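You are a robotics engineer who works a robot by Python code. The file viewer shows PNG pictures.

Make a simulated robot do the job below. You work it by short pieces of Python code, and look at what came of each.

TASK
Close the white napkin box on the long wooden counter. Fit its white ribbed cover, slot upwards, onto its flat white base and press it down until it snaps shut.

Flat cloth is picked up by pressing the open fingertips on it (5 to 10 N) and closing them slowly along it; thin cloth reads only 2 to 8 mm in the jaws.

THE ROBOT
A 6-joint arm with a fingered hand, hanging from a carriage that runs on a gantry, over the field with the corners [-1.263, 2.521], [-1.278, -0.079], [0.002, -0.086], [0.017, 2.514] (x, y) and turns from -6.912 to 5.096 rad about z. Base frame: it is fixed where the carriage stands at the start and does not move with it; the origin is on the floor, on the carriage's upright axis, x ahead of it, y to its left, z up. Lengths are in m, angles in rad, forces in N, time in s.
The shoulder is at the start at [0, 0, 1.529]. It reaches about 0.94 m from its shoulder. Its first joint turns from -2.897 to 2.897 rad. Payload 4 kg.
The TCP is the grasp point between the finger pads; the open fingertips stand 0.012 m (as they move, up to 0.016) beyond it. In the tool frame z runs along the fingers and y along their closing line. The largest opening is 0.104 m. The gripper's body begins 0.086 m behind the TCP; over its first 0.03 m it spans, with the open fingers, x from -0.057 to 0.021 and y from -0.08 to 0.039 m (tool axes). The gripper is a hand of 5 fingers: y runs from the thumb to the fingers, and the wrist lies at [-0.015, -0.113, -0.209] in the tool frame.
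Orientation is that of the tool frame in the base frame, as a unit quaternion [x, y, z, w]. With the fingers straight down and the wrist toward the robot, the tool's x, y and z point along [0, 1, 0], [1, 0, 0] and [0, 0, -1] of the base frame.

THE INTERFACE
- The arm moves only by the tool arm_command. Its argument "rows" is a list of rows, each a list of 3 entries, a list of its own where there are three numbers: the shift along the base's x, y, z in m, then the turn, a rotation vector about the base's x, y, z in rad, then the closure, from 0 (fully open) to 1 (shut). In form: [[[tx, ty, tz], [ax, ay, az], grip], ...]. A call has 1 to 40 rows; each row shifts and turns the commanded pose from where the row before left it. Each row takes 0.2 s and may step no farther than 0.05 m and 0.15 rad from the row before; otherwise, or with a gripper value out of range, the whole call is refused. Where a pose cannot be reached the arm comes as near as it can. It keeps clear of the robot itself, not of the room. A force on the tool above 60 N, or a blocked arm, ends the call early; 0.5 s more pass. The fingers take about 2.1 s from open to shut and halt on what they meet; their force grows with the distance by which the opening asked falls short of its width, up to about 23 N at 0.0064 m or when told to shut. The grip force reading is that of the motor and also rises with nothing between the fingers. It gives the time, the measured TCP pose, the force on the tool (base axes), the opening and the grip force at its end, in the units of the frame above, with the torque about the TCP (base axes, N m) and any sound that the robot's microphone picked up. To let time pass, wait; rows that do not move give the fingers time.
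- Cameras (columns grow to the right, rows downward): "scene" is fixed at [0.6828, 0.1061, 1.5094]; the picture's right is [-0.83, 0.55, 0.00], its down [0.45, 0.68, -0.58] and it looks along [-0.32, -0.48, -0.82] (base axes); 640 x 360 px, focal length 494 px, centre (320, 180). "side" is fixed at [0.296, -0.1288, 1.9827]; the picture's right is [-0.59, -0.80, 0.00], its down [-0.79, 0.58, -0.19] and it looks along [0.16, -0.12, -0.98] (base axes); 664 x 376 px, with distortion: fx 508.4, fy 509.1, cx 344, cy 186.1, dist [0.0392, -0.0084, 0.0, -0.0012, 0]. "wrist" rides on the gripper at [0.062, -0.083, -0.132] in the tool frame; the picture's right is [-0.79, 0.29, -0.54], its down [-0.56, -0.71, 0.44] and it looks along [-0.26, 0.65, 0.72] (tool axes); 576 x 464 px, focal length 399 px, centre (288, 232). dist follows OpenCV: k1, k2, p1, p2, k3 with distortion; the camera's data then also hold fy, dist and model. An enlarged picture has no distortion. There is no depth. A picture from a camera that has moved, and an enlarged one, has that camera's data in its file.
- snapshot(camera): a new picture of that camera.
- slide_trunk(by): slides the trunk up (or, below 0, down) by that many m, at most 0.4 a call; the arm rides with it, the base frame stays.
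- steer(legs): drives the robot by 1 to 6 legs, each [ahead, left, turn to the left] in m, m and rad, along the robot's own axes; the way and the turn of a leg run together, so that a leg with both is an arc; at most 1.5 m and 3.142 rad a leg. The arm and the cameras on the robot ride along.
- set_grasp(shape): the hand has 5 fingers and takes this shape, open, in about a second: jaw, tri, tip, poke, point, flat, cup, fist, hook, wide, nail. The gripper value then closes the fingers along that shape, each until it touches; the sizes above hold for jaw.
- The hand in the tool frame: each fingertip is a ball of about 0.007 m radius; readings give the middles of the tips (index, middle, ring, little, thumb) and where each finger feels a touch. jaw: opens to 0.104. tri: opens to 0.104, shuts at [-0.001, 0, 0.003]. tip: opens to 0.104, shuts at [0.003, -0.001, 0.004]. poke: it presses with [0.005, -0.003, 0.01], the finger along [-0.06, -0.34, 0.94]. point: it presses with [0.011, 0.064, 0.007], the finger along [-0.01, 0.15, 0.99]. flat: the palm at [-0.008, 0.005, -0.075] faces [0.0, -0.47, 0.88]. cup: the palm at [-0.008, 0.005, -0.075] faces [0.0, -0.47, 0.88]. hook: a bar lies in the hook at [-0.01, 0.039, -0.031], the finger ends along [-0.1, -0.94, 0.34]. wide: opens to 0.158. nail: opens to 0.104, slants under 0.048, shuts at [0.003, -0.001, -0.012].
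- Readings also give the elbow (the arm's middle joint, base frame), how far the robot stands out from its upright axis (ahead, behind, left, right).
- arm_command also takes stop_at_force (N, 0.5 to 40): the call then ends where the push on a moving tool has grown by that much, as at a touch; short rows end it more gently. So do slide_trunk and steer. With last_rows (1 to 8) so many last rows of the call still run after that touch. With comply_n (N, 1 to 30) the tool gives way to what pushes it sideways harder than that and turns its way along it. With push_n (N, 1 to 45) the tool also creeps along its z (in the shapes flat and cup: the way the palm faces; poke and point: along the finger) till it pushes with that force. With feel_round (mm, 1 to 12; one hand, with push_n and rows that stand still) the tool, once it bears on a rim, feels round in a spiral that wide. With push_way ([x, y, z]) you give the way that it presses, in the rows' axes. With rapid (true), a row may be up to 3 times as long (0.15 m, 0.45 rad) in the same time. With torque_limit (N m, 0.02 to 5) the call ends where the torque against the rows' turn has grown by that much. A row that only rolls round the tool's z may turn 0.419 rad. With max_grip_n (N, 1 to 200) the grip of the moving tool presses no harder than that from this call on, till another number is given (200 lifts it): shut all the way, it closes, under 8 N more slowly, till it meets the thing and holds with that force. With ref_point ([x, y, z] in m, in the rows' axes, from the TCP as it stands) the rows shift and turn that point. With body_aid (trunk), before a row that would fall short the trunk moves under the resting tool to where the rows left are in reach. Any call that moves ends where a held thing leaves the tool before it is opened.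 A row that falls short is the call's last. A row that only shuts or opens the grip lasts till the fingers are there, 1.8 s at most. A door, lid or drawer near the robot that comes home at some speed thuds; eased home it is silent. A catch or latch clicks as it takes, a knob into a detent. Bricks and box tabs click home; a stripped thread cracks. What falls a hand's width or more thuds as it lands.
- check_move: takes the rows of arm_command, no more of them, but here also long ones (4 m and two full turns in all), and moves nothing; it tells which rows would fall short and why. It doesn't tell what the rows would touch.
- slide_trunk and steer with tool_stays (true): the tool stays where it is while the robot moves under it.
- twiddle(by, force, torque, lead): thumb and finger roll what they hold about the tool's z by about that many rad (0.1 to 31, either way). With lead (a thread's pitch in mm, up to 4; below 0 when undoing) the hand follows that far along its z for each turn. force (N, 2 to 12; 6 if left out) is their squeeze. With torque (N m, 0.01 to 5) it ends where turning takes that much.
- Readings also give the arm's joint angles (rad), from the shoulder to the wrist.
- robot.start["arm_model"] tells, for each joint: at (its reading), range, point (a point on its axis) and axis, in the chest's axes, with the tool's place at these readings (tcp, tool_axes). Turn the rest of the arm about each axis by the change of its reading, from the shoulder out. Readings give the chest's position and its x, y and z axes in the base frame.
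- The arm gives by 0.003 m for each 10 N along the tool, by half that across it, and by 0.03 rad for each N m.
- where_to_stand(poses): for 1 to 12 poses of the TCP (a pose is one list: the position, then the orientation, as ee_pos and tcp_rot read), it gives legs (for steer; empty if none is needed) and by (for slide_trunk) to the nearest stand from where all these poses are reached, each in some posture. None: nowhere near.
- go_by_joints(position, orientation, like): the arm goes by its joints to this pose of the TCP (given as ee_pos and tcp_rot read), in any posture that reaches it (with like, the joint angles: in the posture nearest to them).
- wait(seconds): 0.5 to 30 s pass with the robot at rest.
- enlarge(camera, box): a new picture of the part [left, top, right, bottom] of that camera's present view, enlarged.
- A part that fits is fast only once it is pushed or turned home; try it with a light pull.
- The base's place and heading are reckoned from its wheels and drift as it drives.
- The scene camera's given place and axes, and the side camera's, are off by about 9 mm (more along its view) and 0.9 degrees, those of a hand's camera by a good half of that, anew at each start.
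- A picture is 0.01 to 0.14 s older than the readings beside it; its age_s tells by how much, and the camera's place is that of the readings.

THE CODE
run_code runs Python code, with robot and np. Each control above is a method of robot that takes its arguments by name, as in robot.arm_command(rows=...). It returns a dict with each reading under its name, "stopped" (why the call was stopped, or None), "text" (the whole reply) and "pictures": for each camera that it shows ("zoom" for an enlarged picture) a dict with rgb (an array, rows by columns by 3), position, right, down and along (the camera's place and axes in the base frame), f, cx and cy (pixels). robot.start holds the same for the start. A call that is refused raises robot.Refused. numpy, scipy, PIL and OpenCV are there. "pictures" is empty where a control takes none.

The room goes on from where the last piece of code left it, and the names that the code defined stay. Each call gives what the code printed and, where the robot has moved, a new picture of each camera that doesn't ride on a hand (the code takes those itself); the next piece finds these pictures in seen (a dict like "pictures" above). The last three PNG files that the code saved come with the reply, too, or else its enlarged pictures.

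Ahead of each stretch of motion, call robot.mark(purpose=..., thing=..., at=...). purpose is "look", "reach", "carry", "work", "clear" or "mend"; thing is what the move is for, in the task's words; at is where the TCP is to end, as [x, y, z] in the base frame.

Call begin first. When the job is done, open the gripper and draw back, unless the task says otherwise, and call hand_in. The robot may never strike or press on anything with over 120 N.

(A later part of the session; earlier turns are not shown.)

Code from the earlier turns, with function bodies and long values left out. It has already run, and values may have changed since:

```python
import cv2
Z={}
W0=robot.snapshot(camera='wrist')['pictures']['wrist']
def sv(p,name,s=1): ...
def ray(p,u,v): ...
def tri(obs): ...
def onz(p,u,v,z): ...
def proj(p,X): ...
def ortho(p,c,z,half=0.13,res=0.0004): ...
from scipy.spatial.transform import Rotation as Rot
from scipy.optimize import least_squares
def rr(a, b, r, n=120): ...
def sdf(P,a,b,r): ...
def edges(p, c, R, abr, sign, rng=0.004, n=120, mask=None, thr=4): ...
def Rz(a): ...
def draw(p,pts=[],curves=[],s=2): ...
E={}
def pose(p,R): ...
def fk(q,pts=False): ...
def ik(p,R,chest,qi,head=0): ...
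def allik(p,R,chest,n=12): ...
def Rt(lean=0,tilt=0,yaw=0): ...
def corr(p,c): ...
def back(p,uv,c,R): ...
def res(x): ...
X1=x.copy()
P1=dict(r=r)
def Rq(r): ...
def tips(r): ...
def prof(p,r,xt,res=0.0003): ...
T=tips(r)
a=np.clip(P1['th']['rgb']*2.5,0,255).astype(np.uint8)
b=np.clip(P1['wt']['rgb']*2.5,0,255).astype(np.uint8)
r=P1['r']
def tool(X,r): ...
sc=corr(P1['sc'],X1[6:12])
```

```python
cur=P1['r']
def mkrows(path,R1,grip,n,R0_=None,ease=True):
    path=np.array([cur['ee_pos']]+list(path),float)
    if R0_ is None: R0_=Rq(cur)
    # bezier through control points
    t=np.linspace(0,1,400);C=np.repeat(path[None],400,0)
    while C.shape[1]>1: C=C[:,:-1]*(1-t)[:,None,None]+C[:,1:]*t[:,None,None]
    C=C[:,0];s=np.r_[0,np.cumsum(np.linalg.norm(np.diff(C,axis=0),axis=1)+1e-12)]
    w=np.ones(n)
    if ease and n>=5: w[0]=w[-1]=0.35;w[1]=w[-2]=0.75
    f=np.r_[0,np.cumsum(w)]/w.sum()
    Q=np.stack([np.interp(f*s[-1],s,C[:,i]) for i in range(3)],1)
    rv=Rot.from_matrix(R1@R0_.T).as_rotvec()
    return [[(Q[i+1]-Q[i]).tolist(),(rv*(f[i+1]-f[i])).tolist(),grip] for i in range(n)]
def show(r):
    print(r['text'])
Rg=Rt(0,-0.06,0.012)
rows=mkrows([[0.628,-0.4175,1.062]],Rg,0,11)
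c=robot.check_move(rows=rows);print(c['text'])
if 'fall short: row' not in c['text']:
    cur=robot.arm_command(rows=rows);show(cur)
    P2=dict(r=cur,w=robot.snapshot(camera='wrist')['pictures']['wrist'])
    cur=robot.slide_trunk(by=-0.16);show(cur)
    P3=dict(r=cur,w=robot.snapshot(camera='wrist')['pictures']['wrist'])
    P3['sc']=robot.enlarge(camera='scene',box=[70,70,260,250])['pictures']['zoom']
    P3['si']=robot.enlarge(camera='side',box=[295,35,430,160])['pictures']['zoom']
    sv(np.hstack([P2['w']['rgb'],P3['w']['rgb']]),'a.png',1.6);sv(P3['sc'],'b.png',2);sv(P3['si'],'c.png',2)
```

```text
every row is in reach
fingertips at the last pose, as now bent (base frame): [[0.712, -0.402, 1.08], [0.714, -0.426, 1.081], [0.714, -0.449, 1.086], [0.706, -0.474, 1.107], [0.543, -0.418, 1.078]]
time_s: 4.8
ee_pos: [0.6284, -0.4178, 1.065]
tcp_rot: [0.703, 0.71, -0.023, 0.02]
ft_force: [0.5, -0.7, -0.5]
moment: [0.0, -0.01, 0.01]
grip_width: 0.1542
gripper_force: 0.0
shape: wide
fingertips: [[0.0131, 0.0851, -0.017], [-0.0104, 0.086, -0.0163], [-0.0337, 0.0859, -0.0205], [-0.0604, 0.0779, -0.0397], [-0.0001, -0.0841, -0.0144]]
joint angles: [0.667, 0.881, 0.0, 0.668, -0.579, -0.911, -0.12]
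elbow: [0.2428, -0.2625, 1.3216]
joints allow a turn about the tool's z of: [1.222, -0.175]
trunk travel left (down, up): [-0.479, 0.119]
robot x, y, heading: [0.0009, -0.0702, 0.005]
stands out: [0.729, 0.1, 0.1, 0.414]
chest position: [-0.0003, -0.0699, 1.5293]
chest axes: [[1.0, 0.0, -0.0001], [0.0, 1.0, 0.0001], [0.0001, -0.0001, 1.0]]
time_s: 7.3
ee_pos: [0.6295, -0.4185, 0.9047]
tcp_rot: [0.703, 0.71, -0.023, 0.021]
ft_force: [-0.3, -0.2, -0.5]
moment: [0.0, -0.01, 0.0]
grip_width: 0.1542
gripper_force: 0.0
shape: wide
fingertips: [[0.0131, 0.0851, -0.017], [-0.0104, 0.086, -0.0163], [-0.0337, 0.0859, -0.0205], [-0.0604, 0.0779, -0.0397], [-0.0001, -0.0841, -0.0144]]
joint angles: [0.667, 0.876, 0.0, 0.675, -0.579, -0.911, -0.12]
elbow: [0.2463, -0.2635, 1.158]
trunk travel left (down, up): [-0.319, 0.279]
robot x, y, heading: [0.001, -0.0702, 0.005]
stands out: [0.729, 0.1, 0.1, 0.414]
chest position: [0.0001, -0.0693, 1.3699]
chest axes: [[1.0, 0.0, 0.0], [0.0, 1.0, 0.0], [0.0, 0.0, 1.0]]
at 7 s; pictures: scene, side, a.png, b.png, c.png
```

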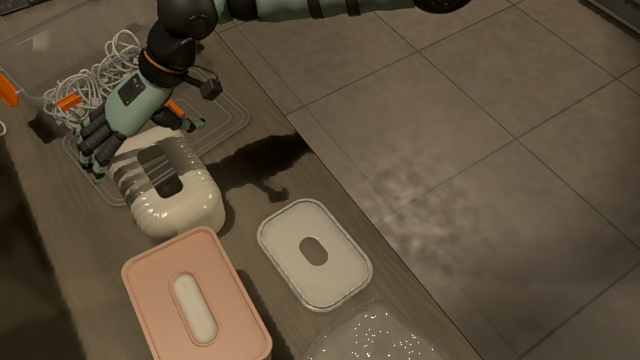

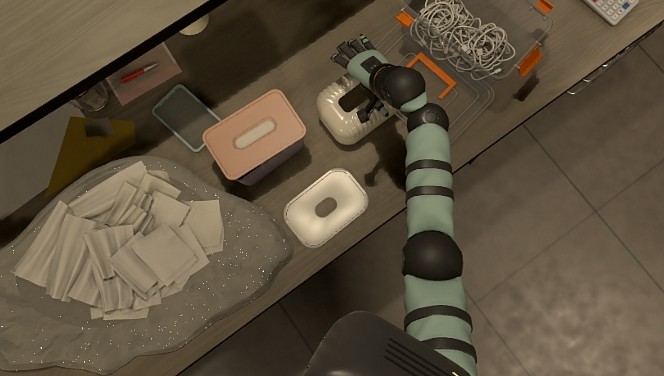

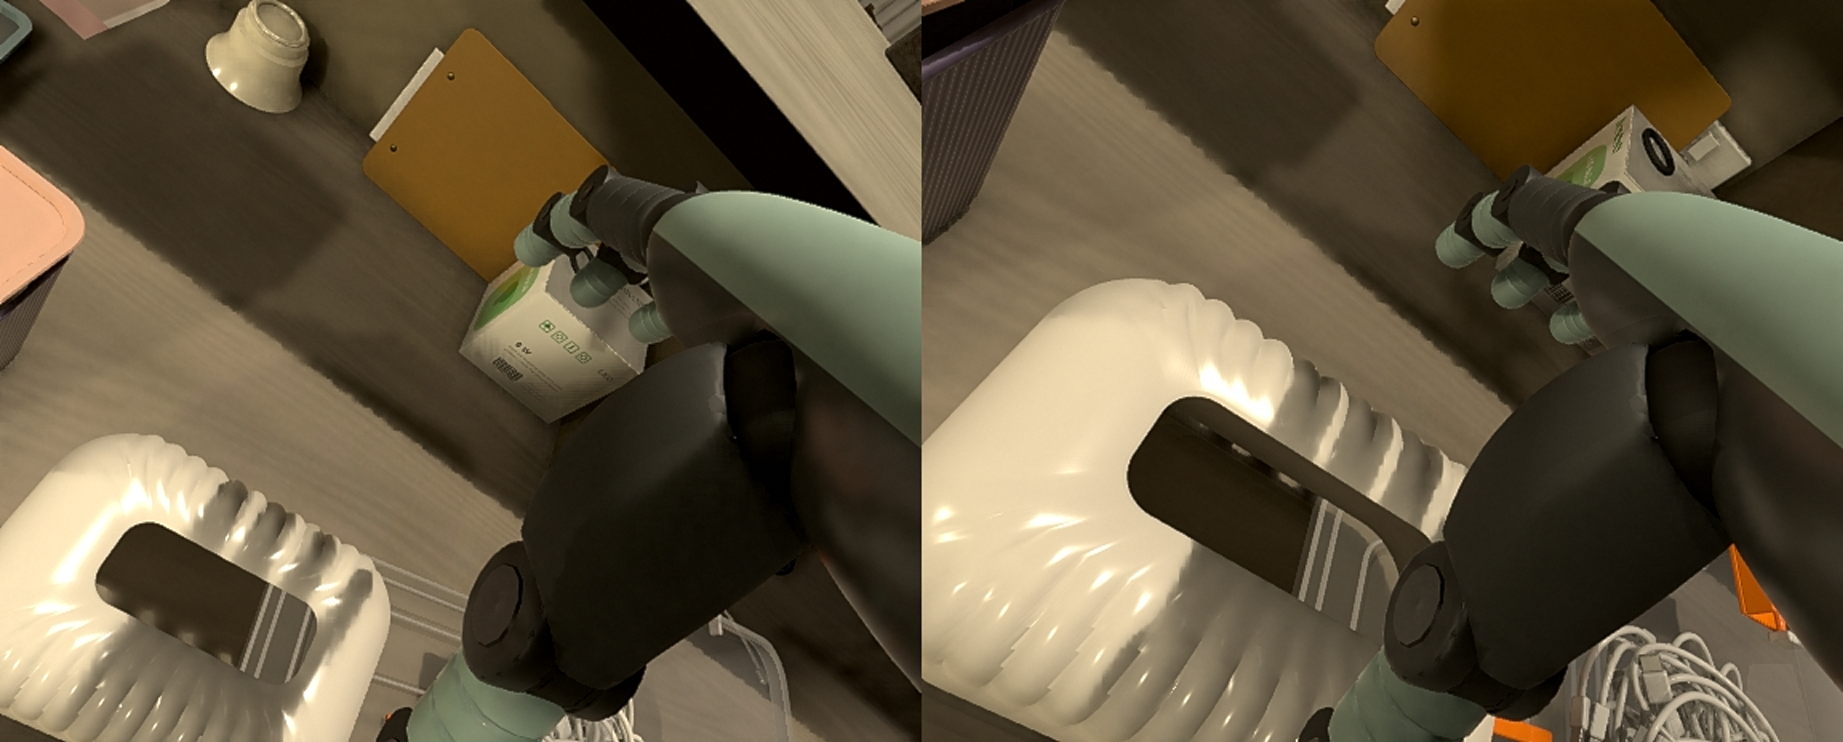

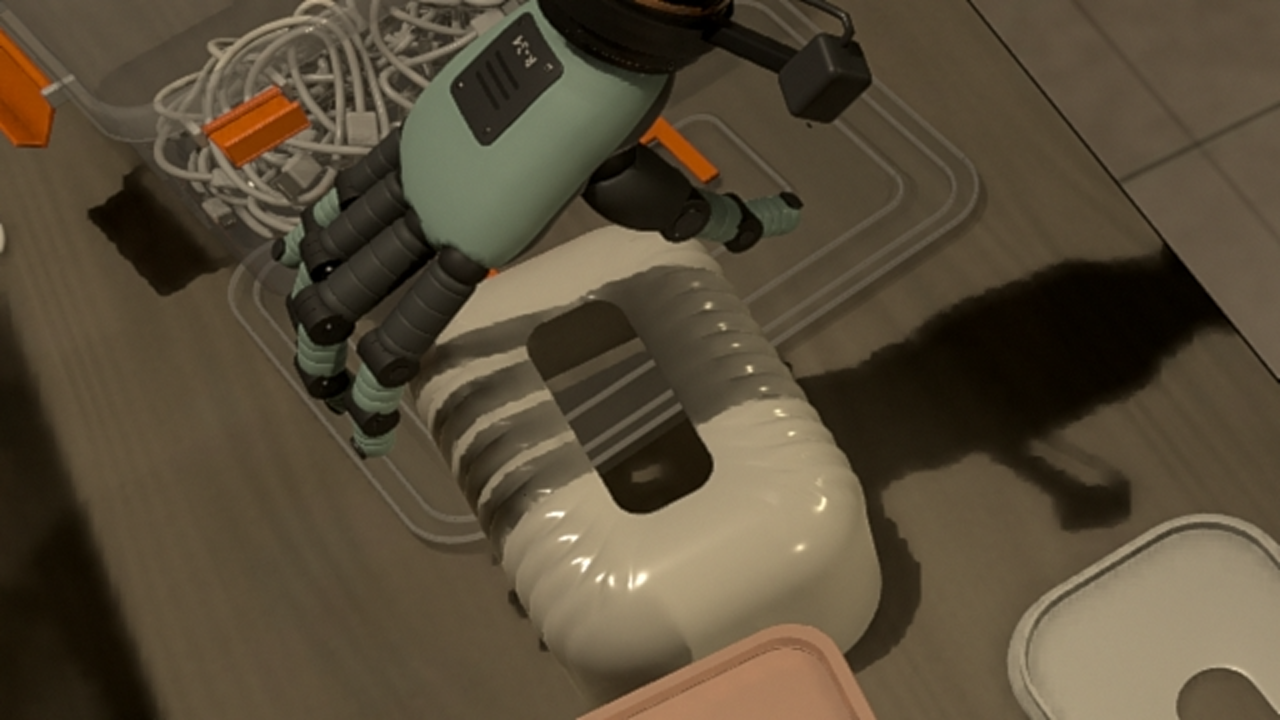

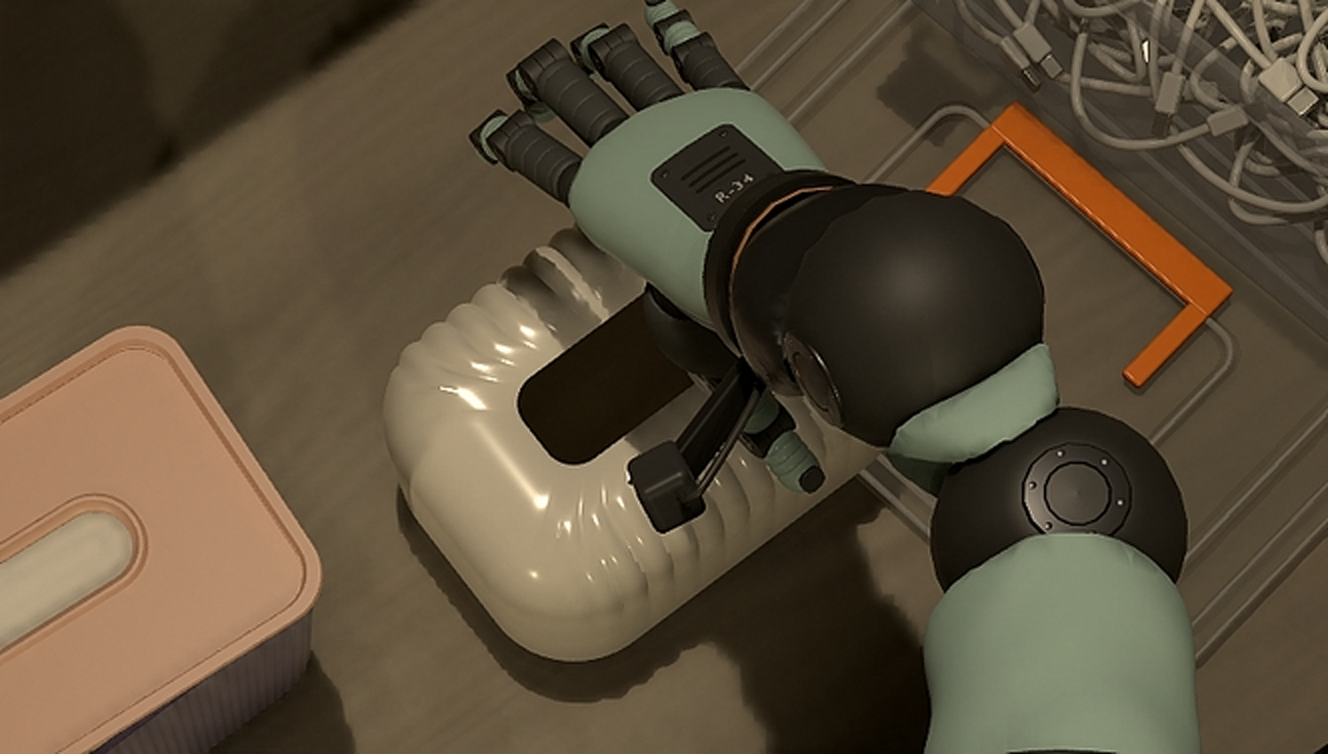

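```python
def corrw(p,r,c):
    R=Rq(r);return corr(p,np.r_[R@c[:3],R@c[3:]])
Rs=Rot.from_rotvec([-0.06,0,0.012]).as_matrix();s0=np.array([0.631,-0.42,0.86])
C=np.c_[rr(0.0206,0.0536,0.013)[0],np.zeros(120)]@Rs.T+s0
E['slot_w2']=edges(P2['w'],s0,Rs,(0.0206,0.0536,0.013),1,rng=0.005)
E['slot_w3']=edges(P3['w'],s0,Rs,(0.0206,0.0536,0.013),1,rng=0.005,mask=lambda a,m:a[1]>0.012 or (a[0]>0 and a[1]>-0.03))
E['hole_w1']=edges(P1['w'],np.array([0.4745,-0.2035,0.763]),Rz(0.04),(0.018,0.029,0.018),1,rng=0.004,n=50)
E['out_w1']=edges(P1['w'],np.array([0.475,-0.2035,0.763]),Rz(0.04),(0.0655,0.098,0.036),-1,rng=0.004,mask=lambda a,m:a[0]<0.02 and a[1]<0.07)
sv(np.hstack([draw(P2['w'],[E['slot_w2']],[C],s=3)[700:,:900],draw(P3['w'],[E['slot_w3']],[C],s=3)[700:,200:1100]]),'a.png')
sv(draw(P1['w'],[E['hole_w1'],E['out_w1']],s=3)[200:900,:900],'b.png')
T=tips(P3['r'])
for k,c in (('sc',X1[6:12]),('si',X1[:6])): print(k,(proj(corr(P3[k],c),T)*2).round(0).tolist(),(proj(P3[k],T)*2).round(0).tolist())
```

```text
sc [[387.0, 428.0], [361.0, 385.0], [334.0, 334.0], [309.0, 244.0], [795.0, 208.0]] [[408.0, 458.0], [382.0, 414.0], [355.0, 363.0], [331.0, 274.0], [813.0, 238.0]]
si [[489.0, 156.0], [538.0, 118.0], [588.0, 76.0], [657.0, 27.0], [798.0, 483.0]] [[477.0, 143.0], [526.0, 105.0], [576.0, 63.0], [645.0, 14.0], [786.0, 472.0]]
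at 7 s; pictures: a.png, b.png
```

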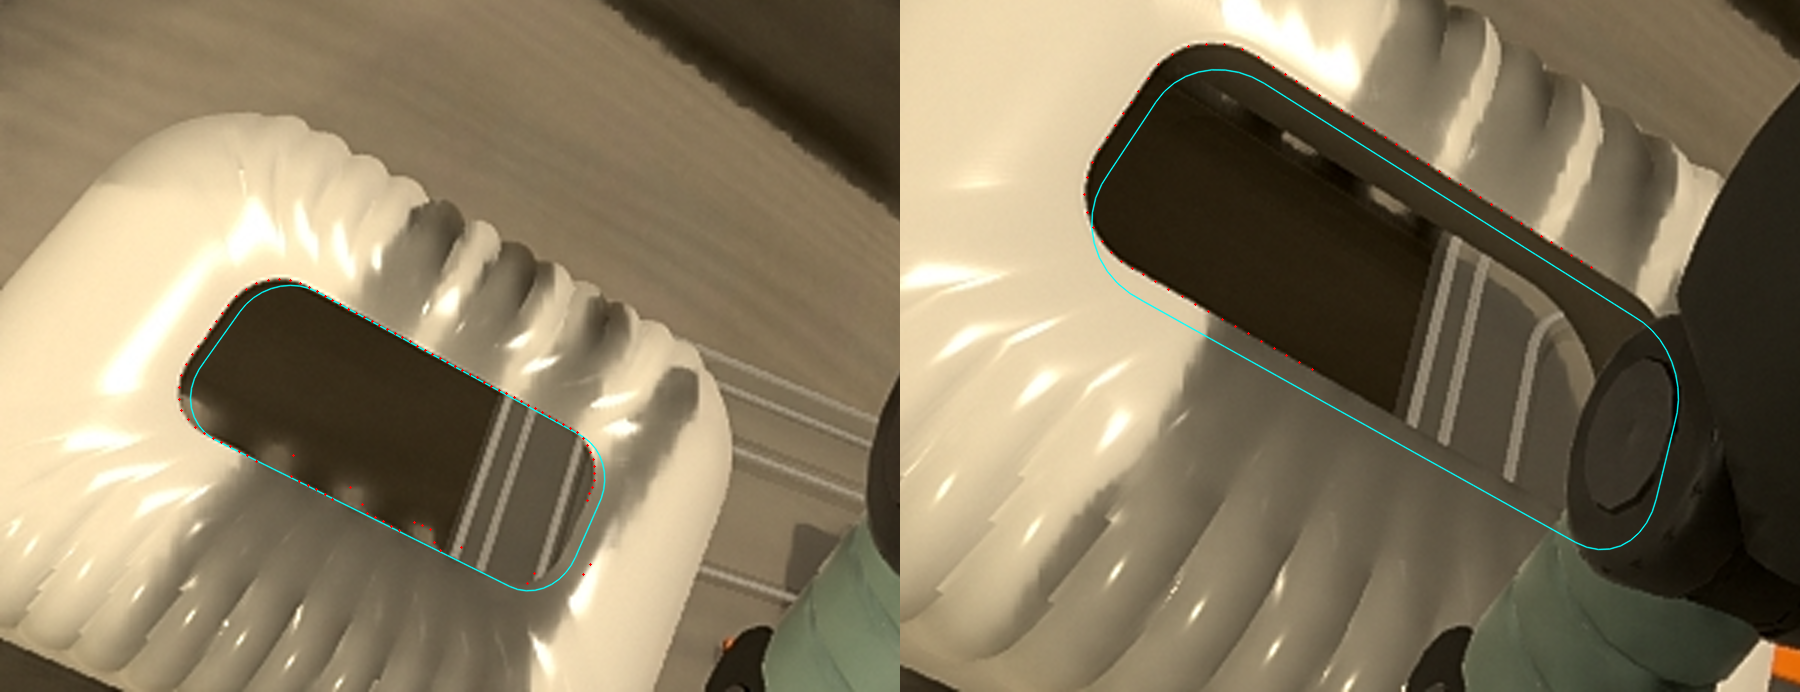

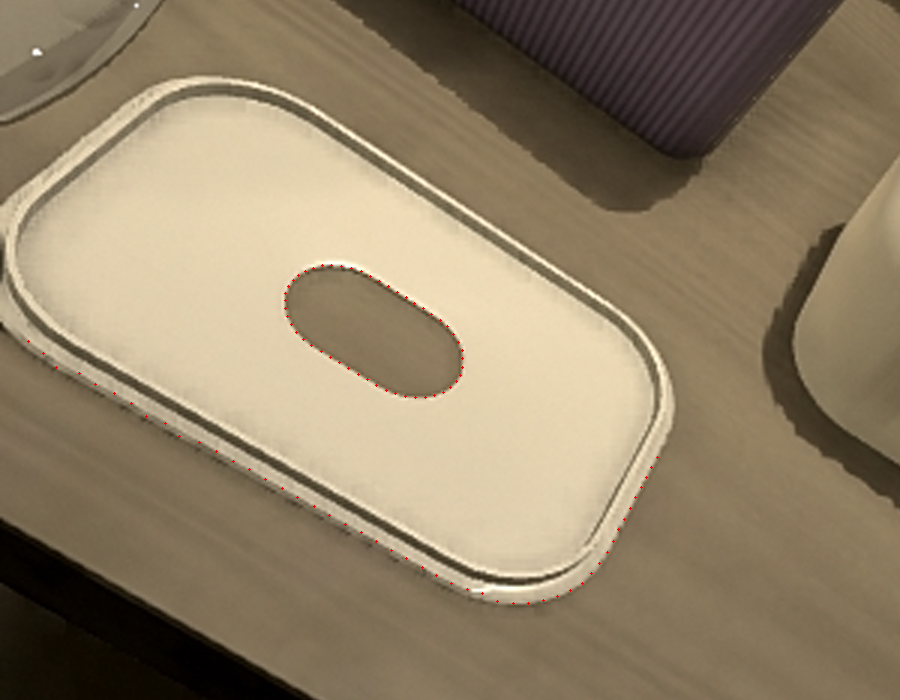

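```python
r0=robot.start
TIPS=[(P1,'sc',{0:(395,565),1:(340,515),2:(285,452),3:(260,320),4:(873,297)}),(P1,'si',{0:(355,165),3:(555,43)}),(P1,'w',{0:(668,308),1:(737,358),2:(810,405)}),
      (P3,'sc',{0:(372,438),3:(288,252),4:(783,213)}),(P3,'si',{4:(800,472),3:(660,14),0:(480,140)})]
def res2(x):
    cs,cc_,cw=x[0:6],x[6:12],x[12:18]
    b=x[18:22];bo=x[22:25];ho=x[25:28];s=x[28:31];sr=x[31:34];so=x[34:37]
    pe=x[37:61].reshape(4,6)
    r=[cs[:3]/0.006,cs[3:]/0.009,cc_[:3]/0.006,cc_[3:]/0.009,cw[:3]/0.0035,cw[3:]/0.005,(pe[:,:3]/0.001).ravel(),(pe[:,3:]/0.003).ravel()]
    Rb=Rz(b[3]);Rs=Rot.from_rotvec(sr).as_matrix()
    w0=corr(corrw(W0,r0,cw),pe[0]);w1=corr(corrw(P1['w'],P1['r'],cw),pe[1]);w2=corr(corrw(P2['w'],P2['r'],cw),pe[2]);w3=corr(corrw(P3['w'],P3['r'],cw),pe[3])
    for q,k in ((corr(Z['si_b'],cs),'si'),(corr(Z['sc_b'],cc_),'sc'),(w0,'w'),(w1,'w1')):
        r.append(sdf(back(q,E['out_'+k],b[:3],Rb),*bo)/0.002)
        r.append(sdf(back(q,E['hole_'+k],b[:3],Rb),*ho)/0.002)
    for q,k in ((corr(Z['si_c'],cs),'si'),(corr(Z['sc_c2'],cc_),'sc'),(w2,'w2'),(w3,'w3')):
        r.append(sdf(back(q,E['slot_'+k],s,Rs),*so)/0.001)
    for P,k,d in TIPS:
        q=corrw(P['w'],P['r'],cw) if k=='w' else corr(P[k],cs if k=='si' else cc_)
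        T=tips(P['r'])
        for i,uv in d.items():
            r.append((proj(q,T[i])[0]-np.array(uv)/2)/q['f']*np.linalg.norm(T[i]-q['position'])/0.002)
    return np.concatenate(r)
S=least_squares(res2,np.r_[X1[:12],np.zeros(6),X1[18:],np.zeros(24)],x_scale=0.01,loss='soft_l1',f_scale=1.0);x=S.x
sd=np.sqrt(np.diag(np.linalg.pinv(S.jac.T@S.jac)))
for n,a,b in (('side',0,6),('scene',6,12),('wrist',12,18),('base',18,22),('bo',22,25),('ho',25,28),('slot',28,31),('srot',31,34),('so',34,37)): print(n,x[a:b],sd[a:b])
print(x[37:].reshape(4,6));print(S.fun[-32:])
X2=x.copy()
```

```text
side [-0.0016  0.0009 -0.0017  0.0018 -0.0031  0.003 ] [0.0047 0.0047 0.003  0.0041 0.004  0.0032]
scene [-0.0141  0.0021 -0.0028  0.0115 -0.0089  0.0016] [0.0046 0.0033 0.003  0.0049 0.0053 0.0041]
wrist [ 0.0014 -0.0032 -0.0005 -0.0068  0.0011  0.0021] [0.0014 0.0016 0.0013 0.0057 0.0039 0.0036]
base [ 0.4768 -0.2026  0.7622  0.0434] [0.0009 0.0012 0.0022 0.0046]
bo [0.0662 0.0987 0.038 ] [0.0003 0.0004 0.0008]
ho [0.0179 0.0289 0.0179] [0.0002 0.0005 0.0012]
slot [ 0.6304 -0.4149  0.8627] [0.0008 0.0011 0.0016]
srot [-0.0607 -0.0116  0.0143] [0.0088 0.0148 0.0042]
so [0.0204 0.0531 0.013 ] [0.0001 0.0003 0.0004]
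[[-0.0001 -0.0002  0.0003 -0.0005 -0.001  -0.0006]
 [-0.      0.0001  0.0001  0.0005 -0.0005  0.0001]
 [ 0.0002 -0.0001  0.0001  0.     -0.0012 -0.0009]
 [-0.0006 -0.0001 -0.0005 -0.0001  0.0014 -0.0002]]
[-0.3013 -0.1097  0.1334 -0.3184  1.1889 -0.5052  0.4367  0.5553 -0.3983 -0.0099  1.6252  0.5138  0.0656  0.4862  0.1404 -0.2846 -0.368   0.0597 -0.3132
 -0.6013 -0.5323 -0.0464  0.7537  0.0833 -0.664   0.4813 -0.3758 -0.2963 -0.3451 -0.4217  1.7607  0.223 ]
at 7 s; pictures: none, as the robot has not moved
```

```python
robot.mark(purpose='reach',thing='white ribbed cover',at=[0.6235,-0.412,0.826])
cur=robot.slide_trunk(by=-0.05);print(cur['ee_pos'],cur['ft_force'],cur['stopped'])
Rg=Rt(0,-0.06,0.014)
rows=mkrows([[0.6235,-0.412,0.848],[0.6235,-0.412,0.842],[0.6235,-0.412,0.823]],Rg,0,8,ease=False)
c=robot.check_move(rows=rows);print(c['text'])
cur=robot.arm_command(rows=rows,stop_at_force=2.5);show(cur)
def look(scb=[70,100,260,260],sib=[295,35,430,160]):
    P=dict(r=cur,w=robot.snapshot(camera='wrist')['pictures']['wrist'])
    P['sc']=robot.enlarge(camera='scene',box=scb)['pictures']['zoom']
    P['si']=robot.enlarge(camera='side',box=sib)['pictures']['zoom']
    sv(P['w'],'a.png',2);sv(P['sc'],'b.png',2);sv(P['si'],'c.png',2)
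    return P
P4=look()
```

```text
[0.6266, -0.4184, 0.8553] [0.2, 0.1, -0.1] None
every row is in reach
fingertips at the last pose, as now bent (base frame): [[0.711, -0.395, 0.838], [0.712, -0.419, 0.839], [0.712, -0.443, 0.844], [0.705, -0.468, 0.865], [0.542, -0.412, 0.835]]
time_s: 10.8
ee_pos: [0.6257, -0.411, 0.8259]
tcp_rot: [0.703, 0.71, -0.019, 0.02]
ft_force: [0.0, -0.3, -0.2]
moment: [-0.01, -0.01, -0.01]
grip_width: 0.1571
gripper_force: 0.0
shape: wide
fingertips: [[0.0131, 0.0851, -0.017], [-0.0104, 0.086, -0.0163], [-0.0337, 0.0859, -0.0205], [-0.0604, 0.0779, -0.0397], [-0.0003, -0.0845, -0.0149]]
joint angles: [0.658, 0.86, 0.0, 0.609, -0.531, -0.836, -0.176]
elbow: [0.2442, -0.2589, 1.1066]
joints allow a turn about the tool's z of: [1.222, 0.0]
trunk travel left (down, up): [-0.272, 0.326]
robot x, y, heading: [0.001, -0.0702, 0.005]
stands out: [0.725, 0.1, 0.099, 0.407]
chest position: [-0.0001, -0.0703, 1.3219]
chest axes: [[1.0, 0.0, 0.0], [0.0, 1.0, 0.0], [0.0, 0.0, 1.0]]
stopped in row 8: the force on the tool changed by as much as was asked; the commanded pose now lies on the row's line, as far along as the tool got
at 11 s; pictures: scene, side, a.png, b.png, c.png
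```

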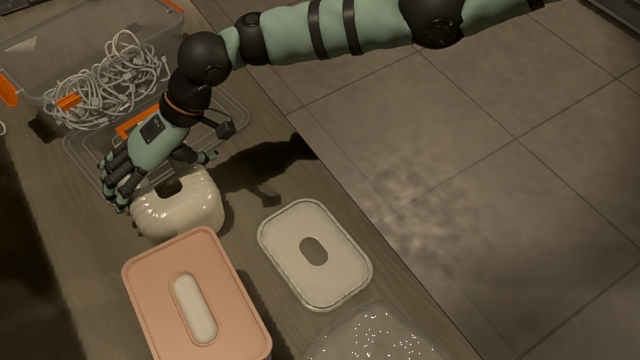

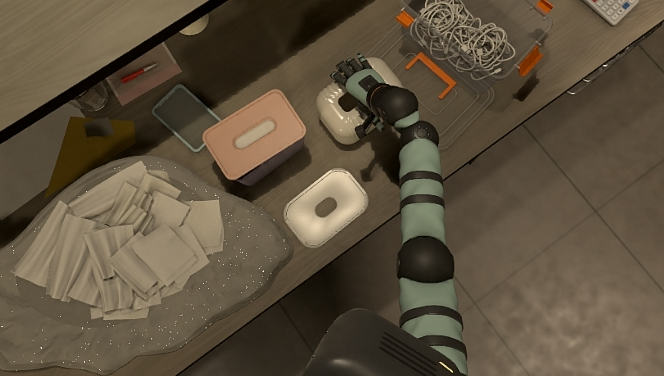

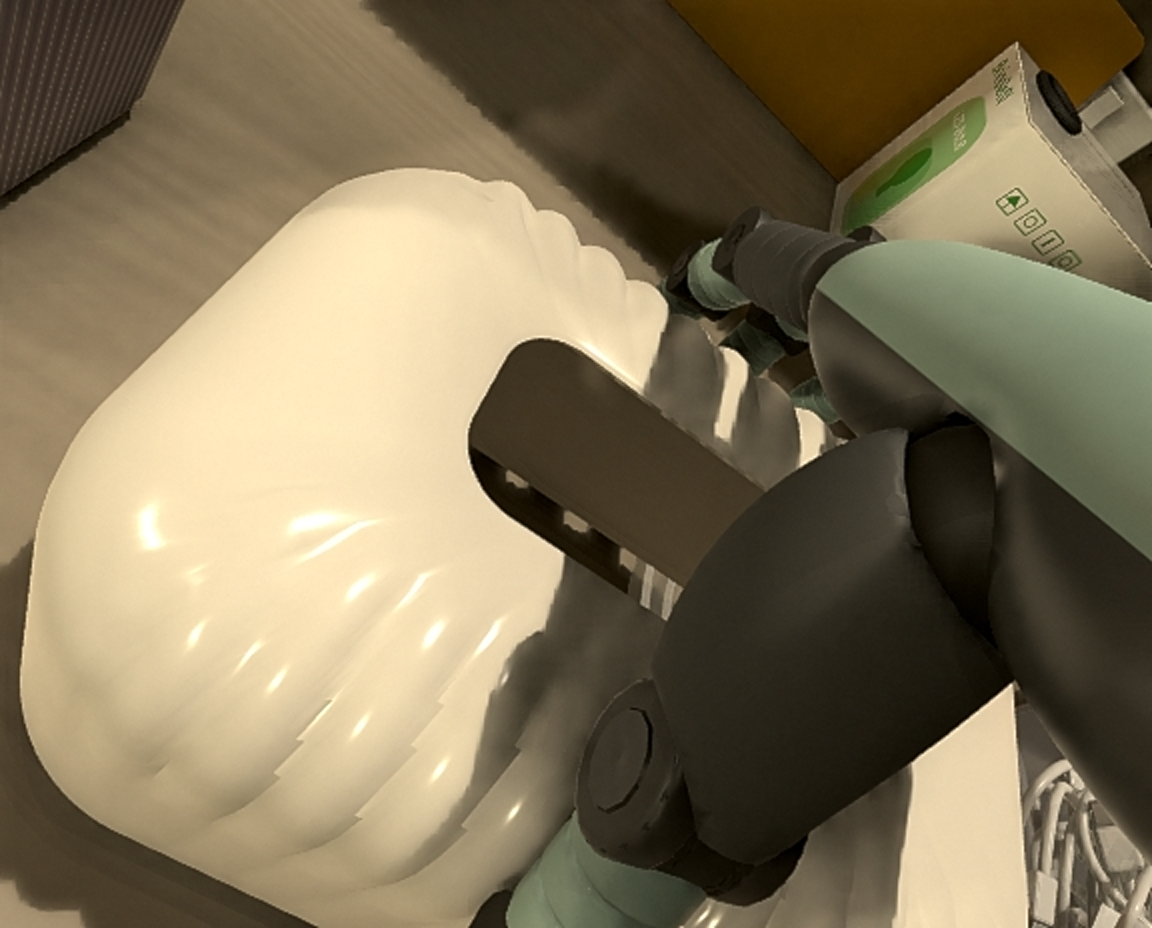

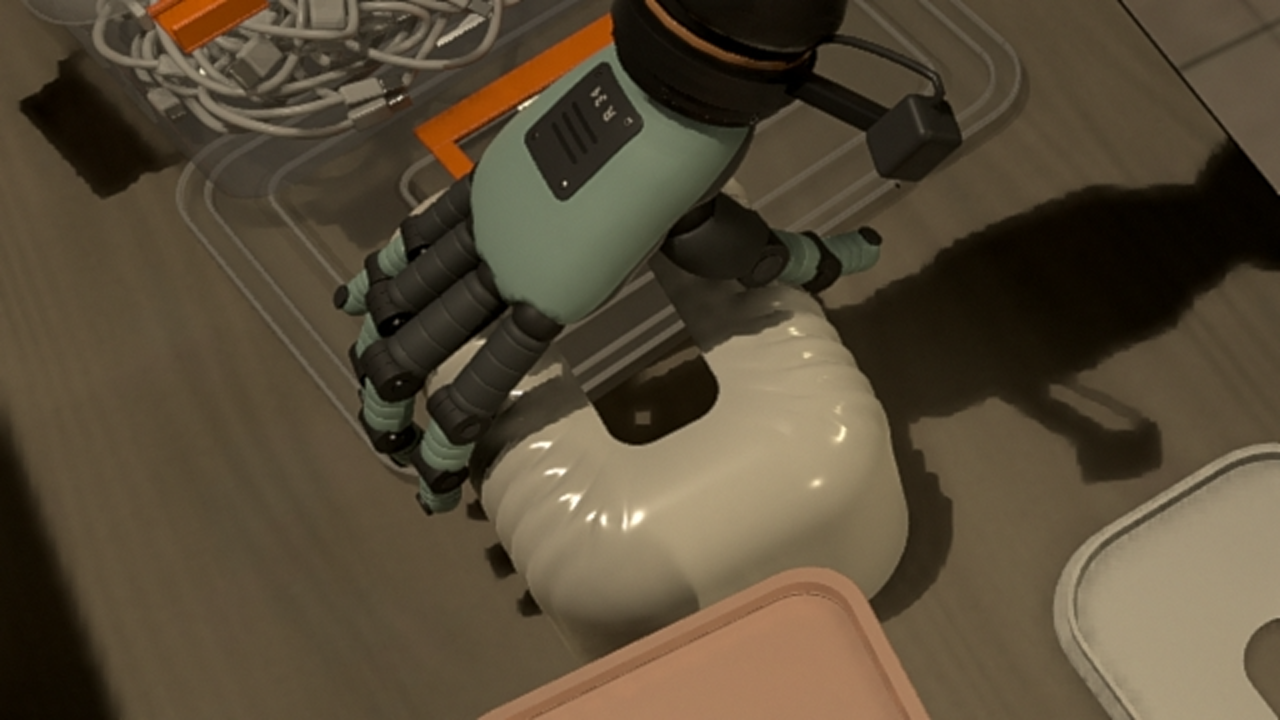

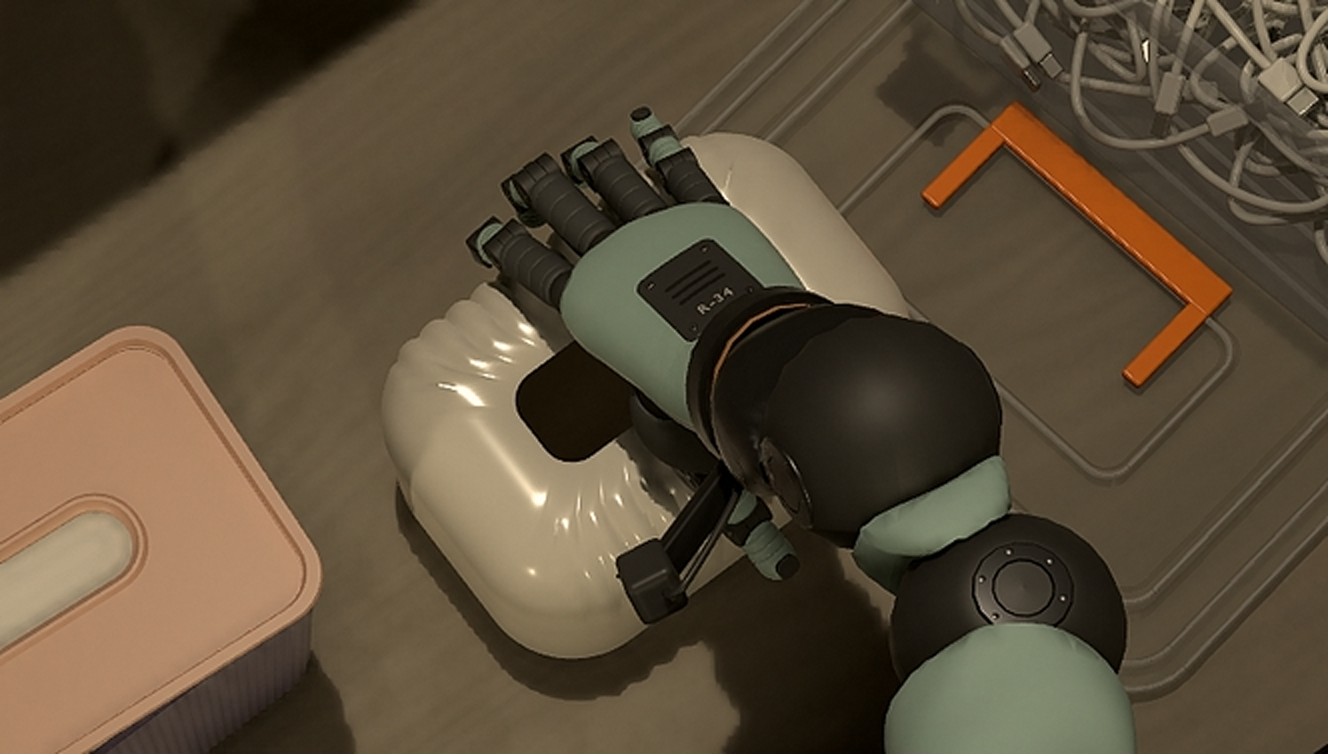

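```python
cur=robot.arm_command(rows=[[[-0.002,0,-0.002],[0,0,0],0.05],[[0,0,0],[0,0,0],1.0]],max_grip_n=12);show(cur)
P5=look()
```

```text
time_s: 12.0
ee_pos: [0.6247, -0.4115, 0.8262]
tcp_rot: [0.702, 0.711, -0.019, 0.023]
ft_force: [0.6, 0.1, 4.8]
moment: [0.04, 0.07, 0.08]
grip_width: 0.1487
gripper_force: 4.9
shape: wide
fingertips: [[0.0134, 0.0802, -0.0119], [-0.0108, 0.0795, -0.0114], [-0.0332, 0.079, -0.0132], [-0.0583, 0.0711, -0.0311], [-0.0003, -0.0817, -0.0125]]
touch: [[0.0136, 0.0734, -0.0164], [-0.0101, 0.0738, -0.0101], [-0.0333, 0.0743, -0.0119], [-0.0579, 0.0638, -0.0326], [0.0029, -0.0559, -0.0224]]
joint angles: [0.661, 0.85, 0.0, 0.628, -0.538, -0.84, -0.175]
elbow: [0.2433, -0.2571, 1.1039]
joints allow a turn about the tool's z of: [1.222, 0.0]
trunk travel left (down, up): [-0.272, 0.326]
robot x, y, heading: [0.001, -0.0702, 0.005]
stands out: [0.72, 0.1, 0.099, 0.406]
chest position: [0.0001, -0.0704, 1.322]
chest axes: [[1.0, 0.0, 0.0003], [0.0, 1.0, -0.0001], [-0.0003, 0.0001, 1.0]]
at 12 s; pictures: scene, side, a.png, b.png, c.png
```

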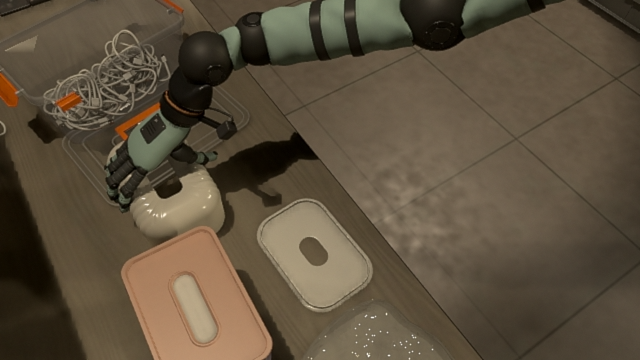

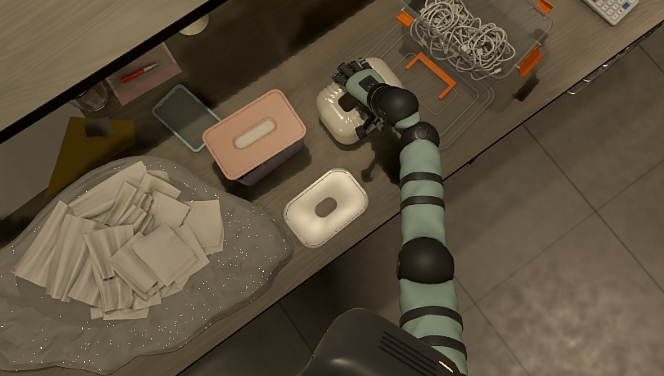

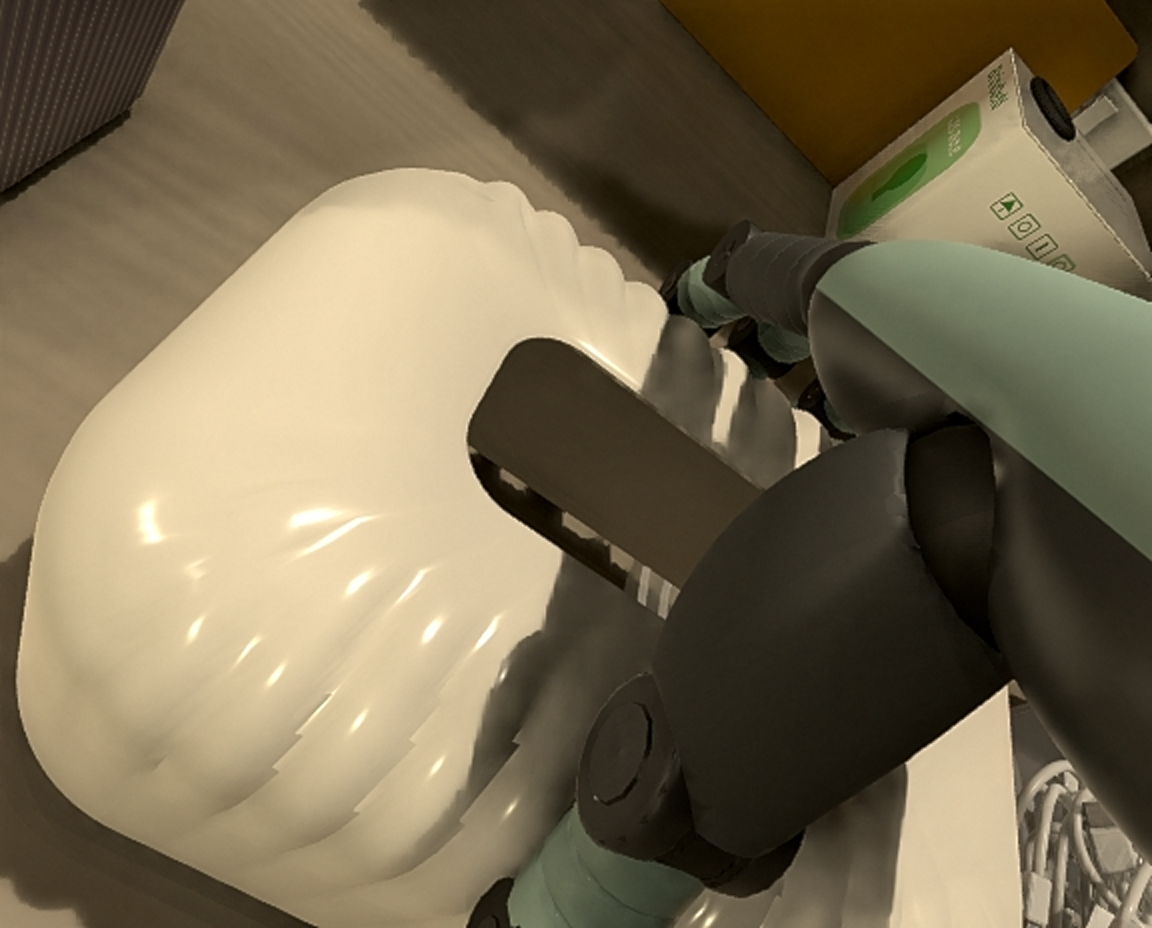

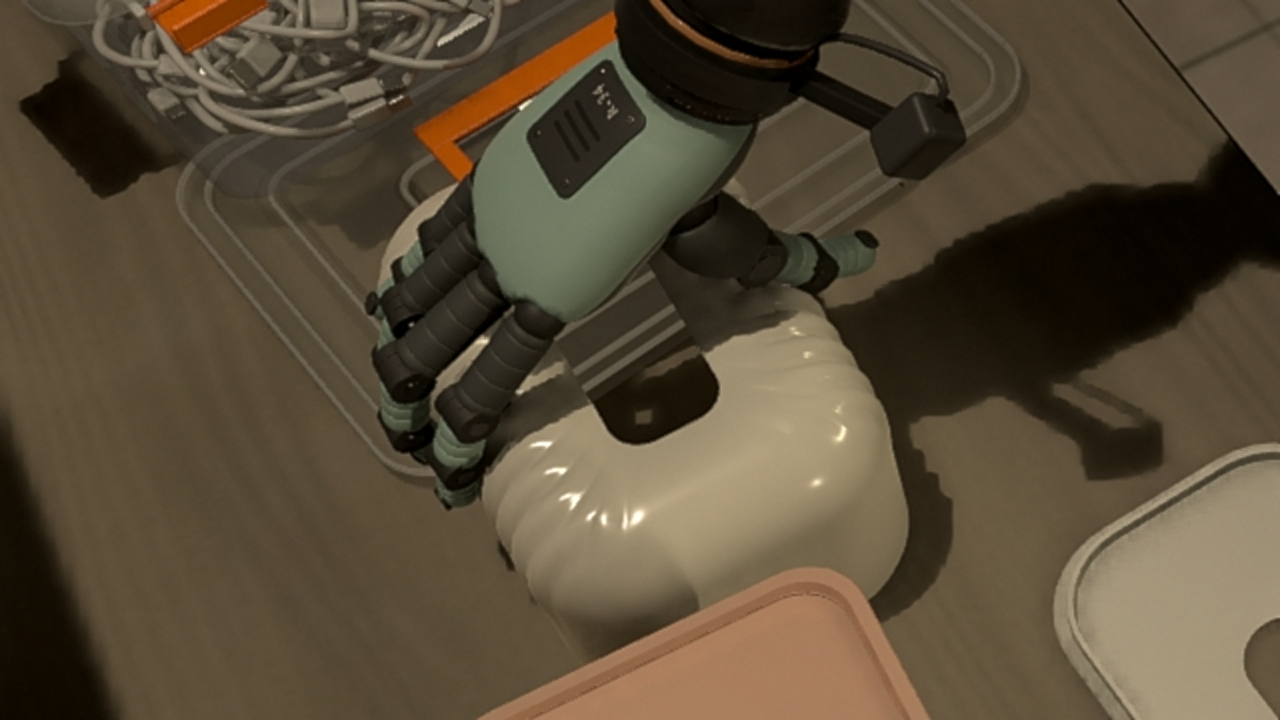

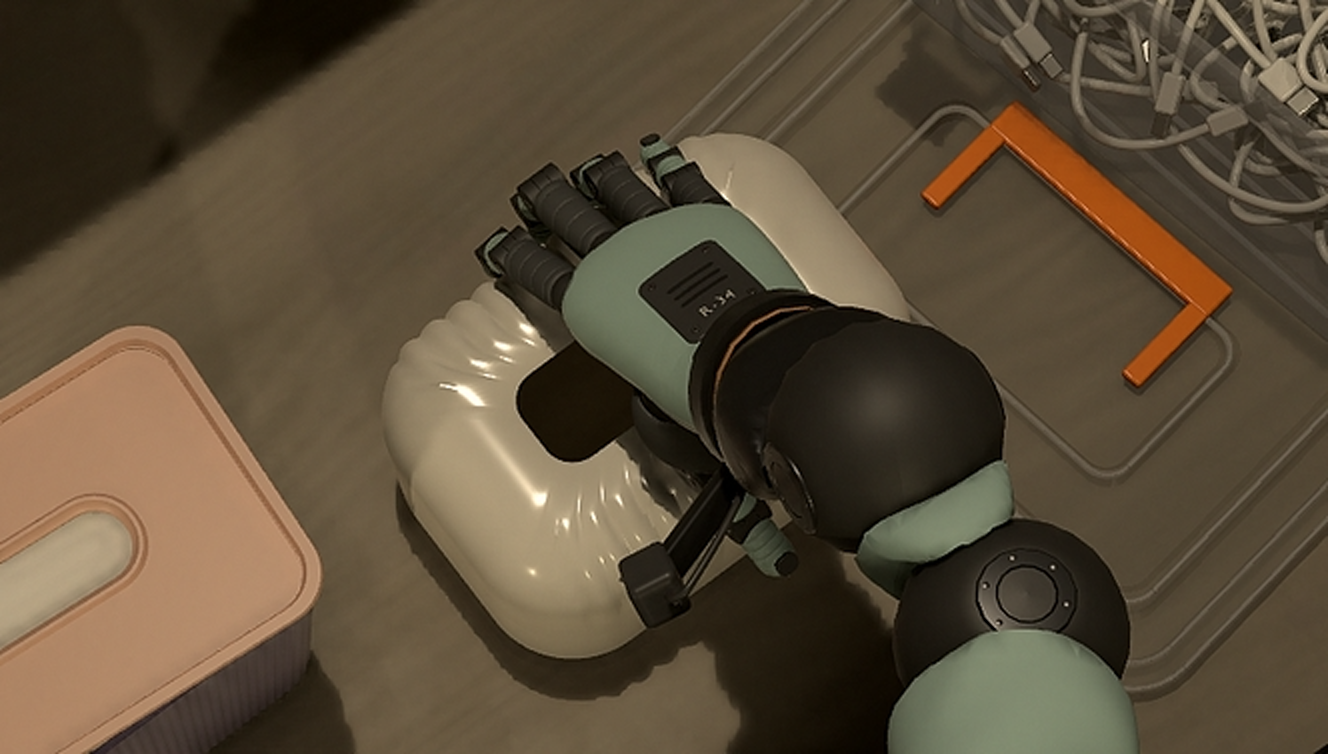

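```python
robot.mark(purpose='carry',thing='white ribbed cover',at=[0.471,-0.198,0.825])
cur=robot.arm_command(rows=[[[0,0,0],[0,0,0],1.0],[[0,0,0.002],[0,0,0],1.0],[[0,0,0.004],[0,0,0],1.0],[[0,0,0.005],[0,0,0],1.0],[[0,0,0.004],[0,0,0],1.0]]);show(cur)
P6=look()
```

```text
time_s: 13.7
ee_pos: [0.6231, -0.4125, 0.8378]
tcp_rot: [0.702, 0.712, -0.019, 0.021]
ft_force: [0.2, 0.7, 2.5]
moment: [-0.03, -0.1, 0.04]
grip_width: 0.1398
gripper_force: 7.9
shape: wide
fingertips: [[0.0129, 0.0757, -0.0089], [-0.0103, 0.0773, -0.0077], [-0.0331, 0.0759, -0.0103], [-0.0583, 0.0685, -0.0282], [-0.0002, -0.0754, -0.0069]]
touch: [[0.0126, 0.0704, -0.008], [-0.0099, 0.0701, -0.0081], -, -, [0.0016, -0.052, -0.0179]]
joint angles: [0.667, 0.841, 0.0, 0.684, -0.572, -0.881, -0.134]
elbow: [0.2412, -0.2581, 1.0998]
joints allow a turn about the tool's z of: [1.222, -0.175]
trunk travel left (down, up): [-0.272, 0.326]
robot x, y, heading: [0.0009, -0.0702, 0.005]
stands out: [0.715, 0.1, 0.1, 0.405]
chest position: [-0.0, -0.0703, 1.322]
chest axes: [[1.0, 0.0, 0.0001], [0.0, 1.0, 0.0], [-0.0001, 0.0, 1.0]]
stopped in row 5: the held thing left the tool; the commanded pose is now the measured one
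at 14 s; pictures: scene, side, a.png, b.png, c.png
```

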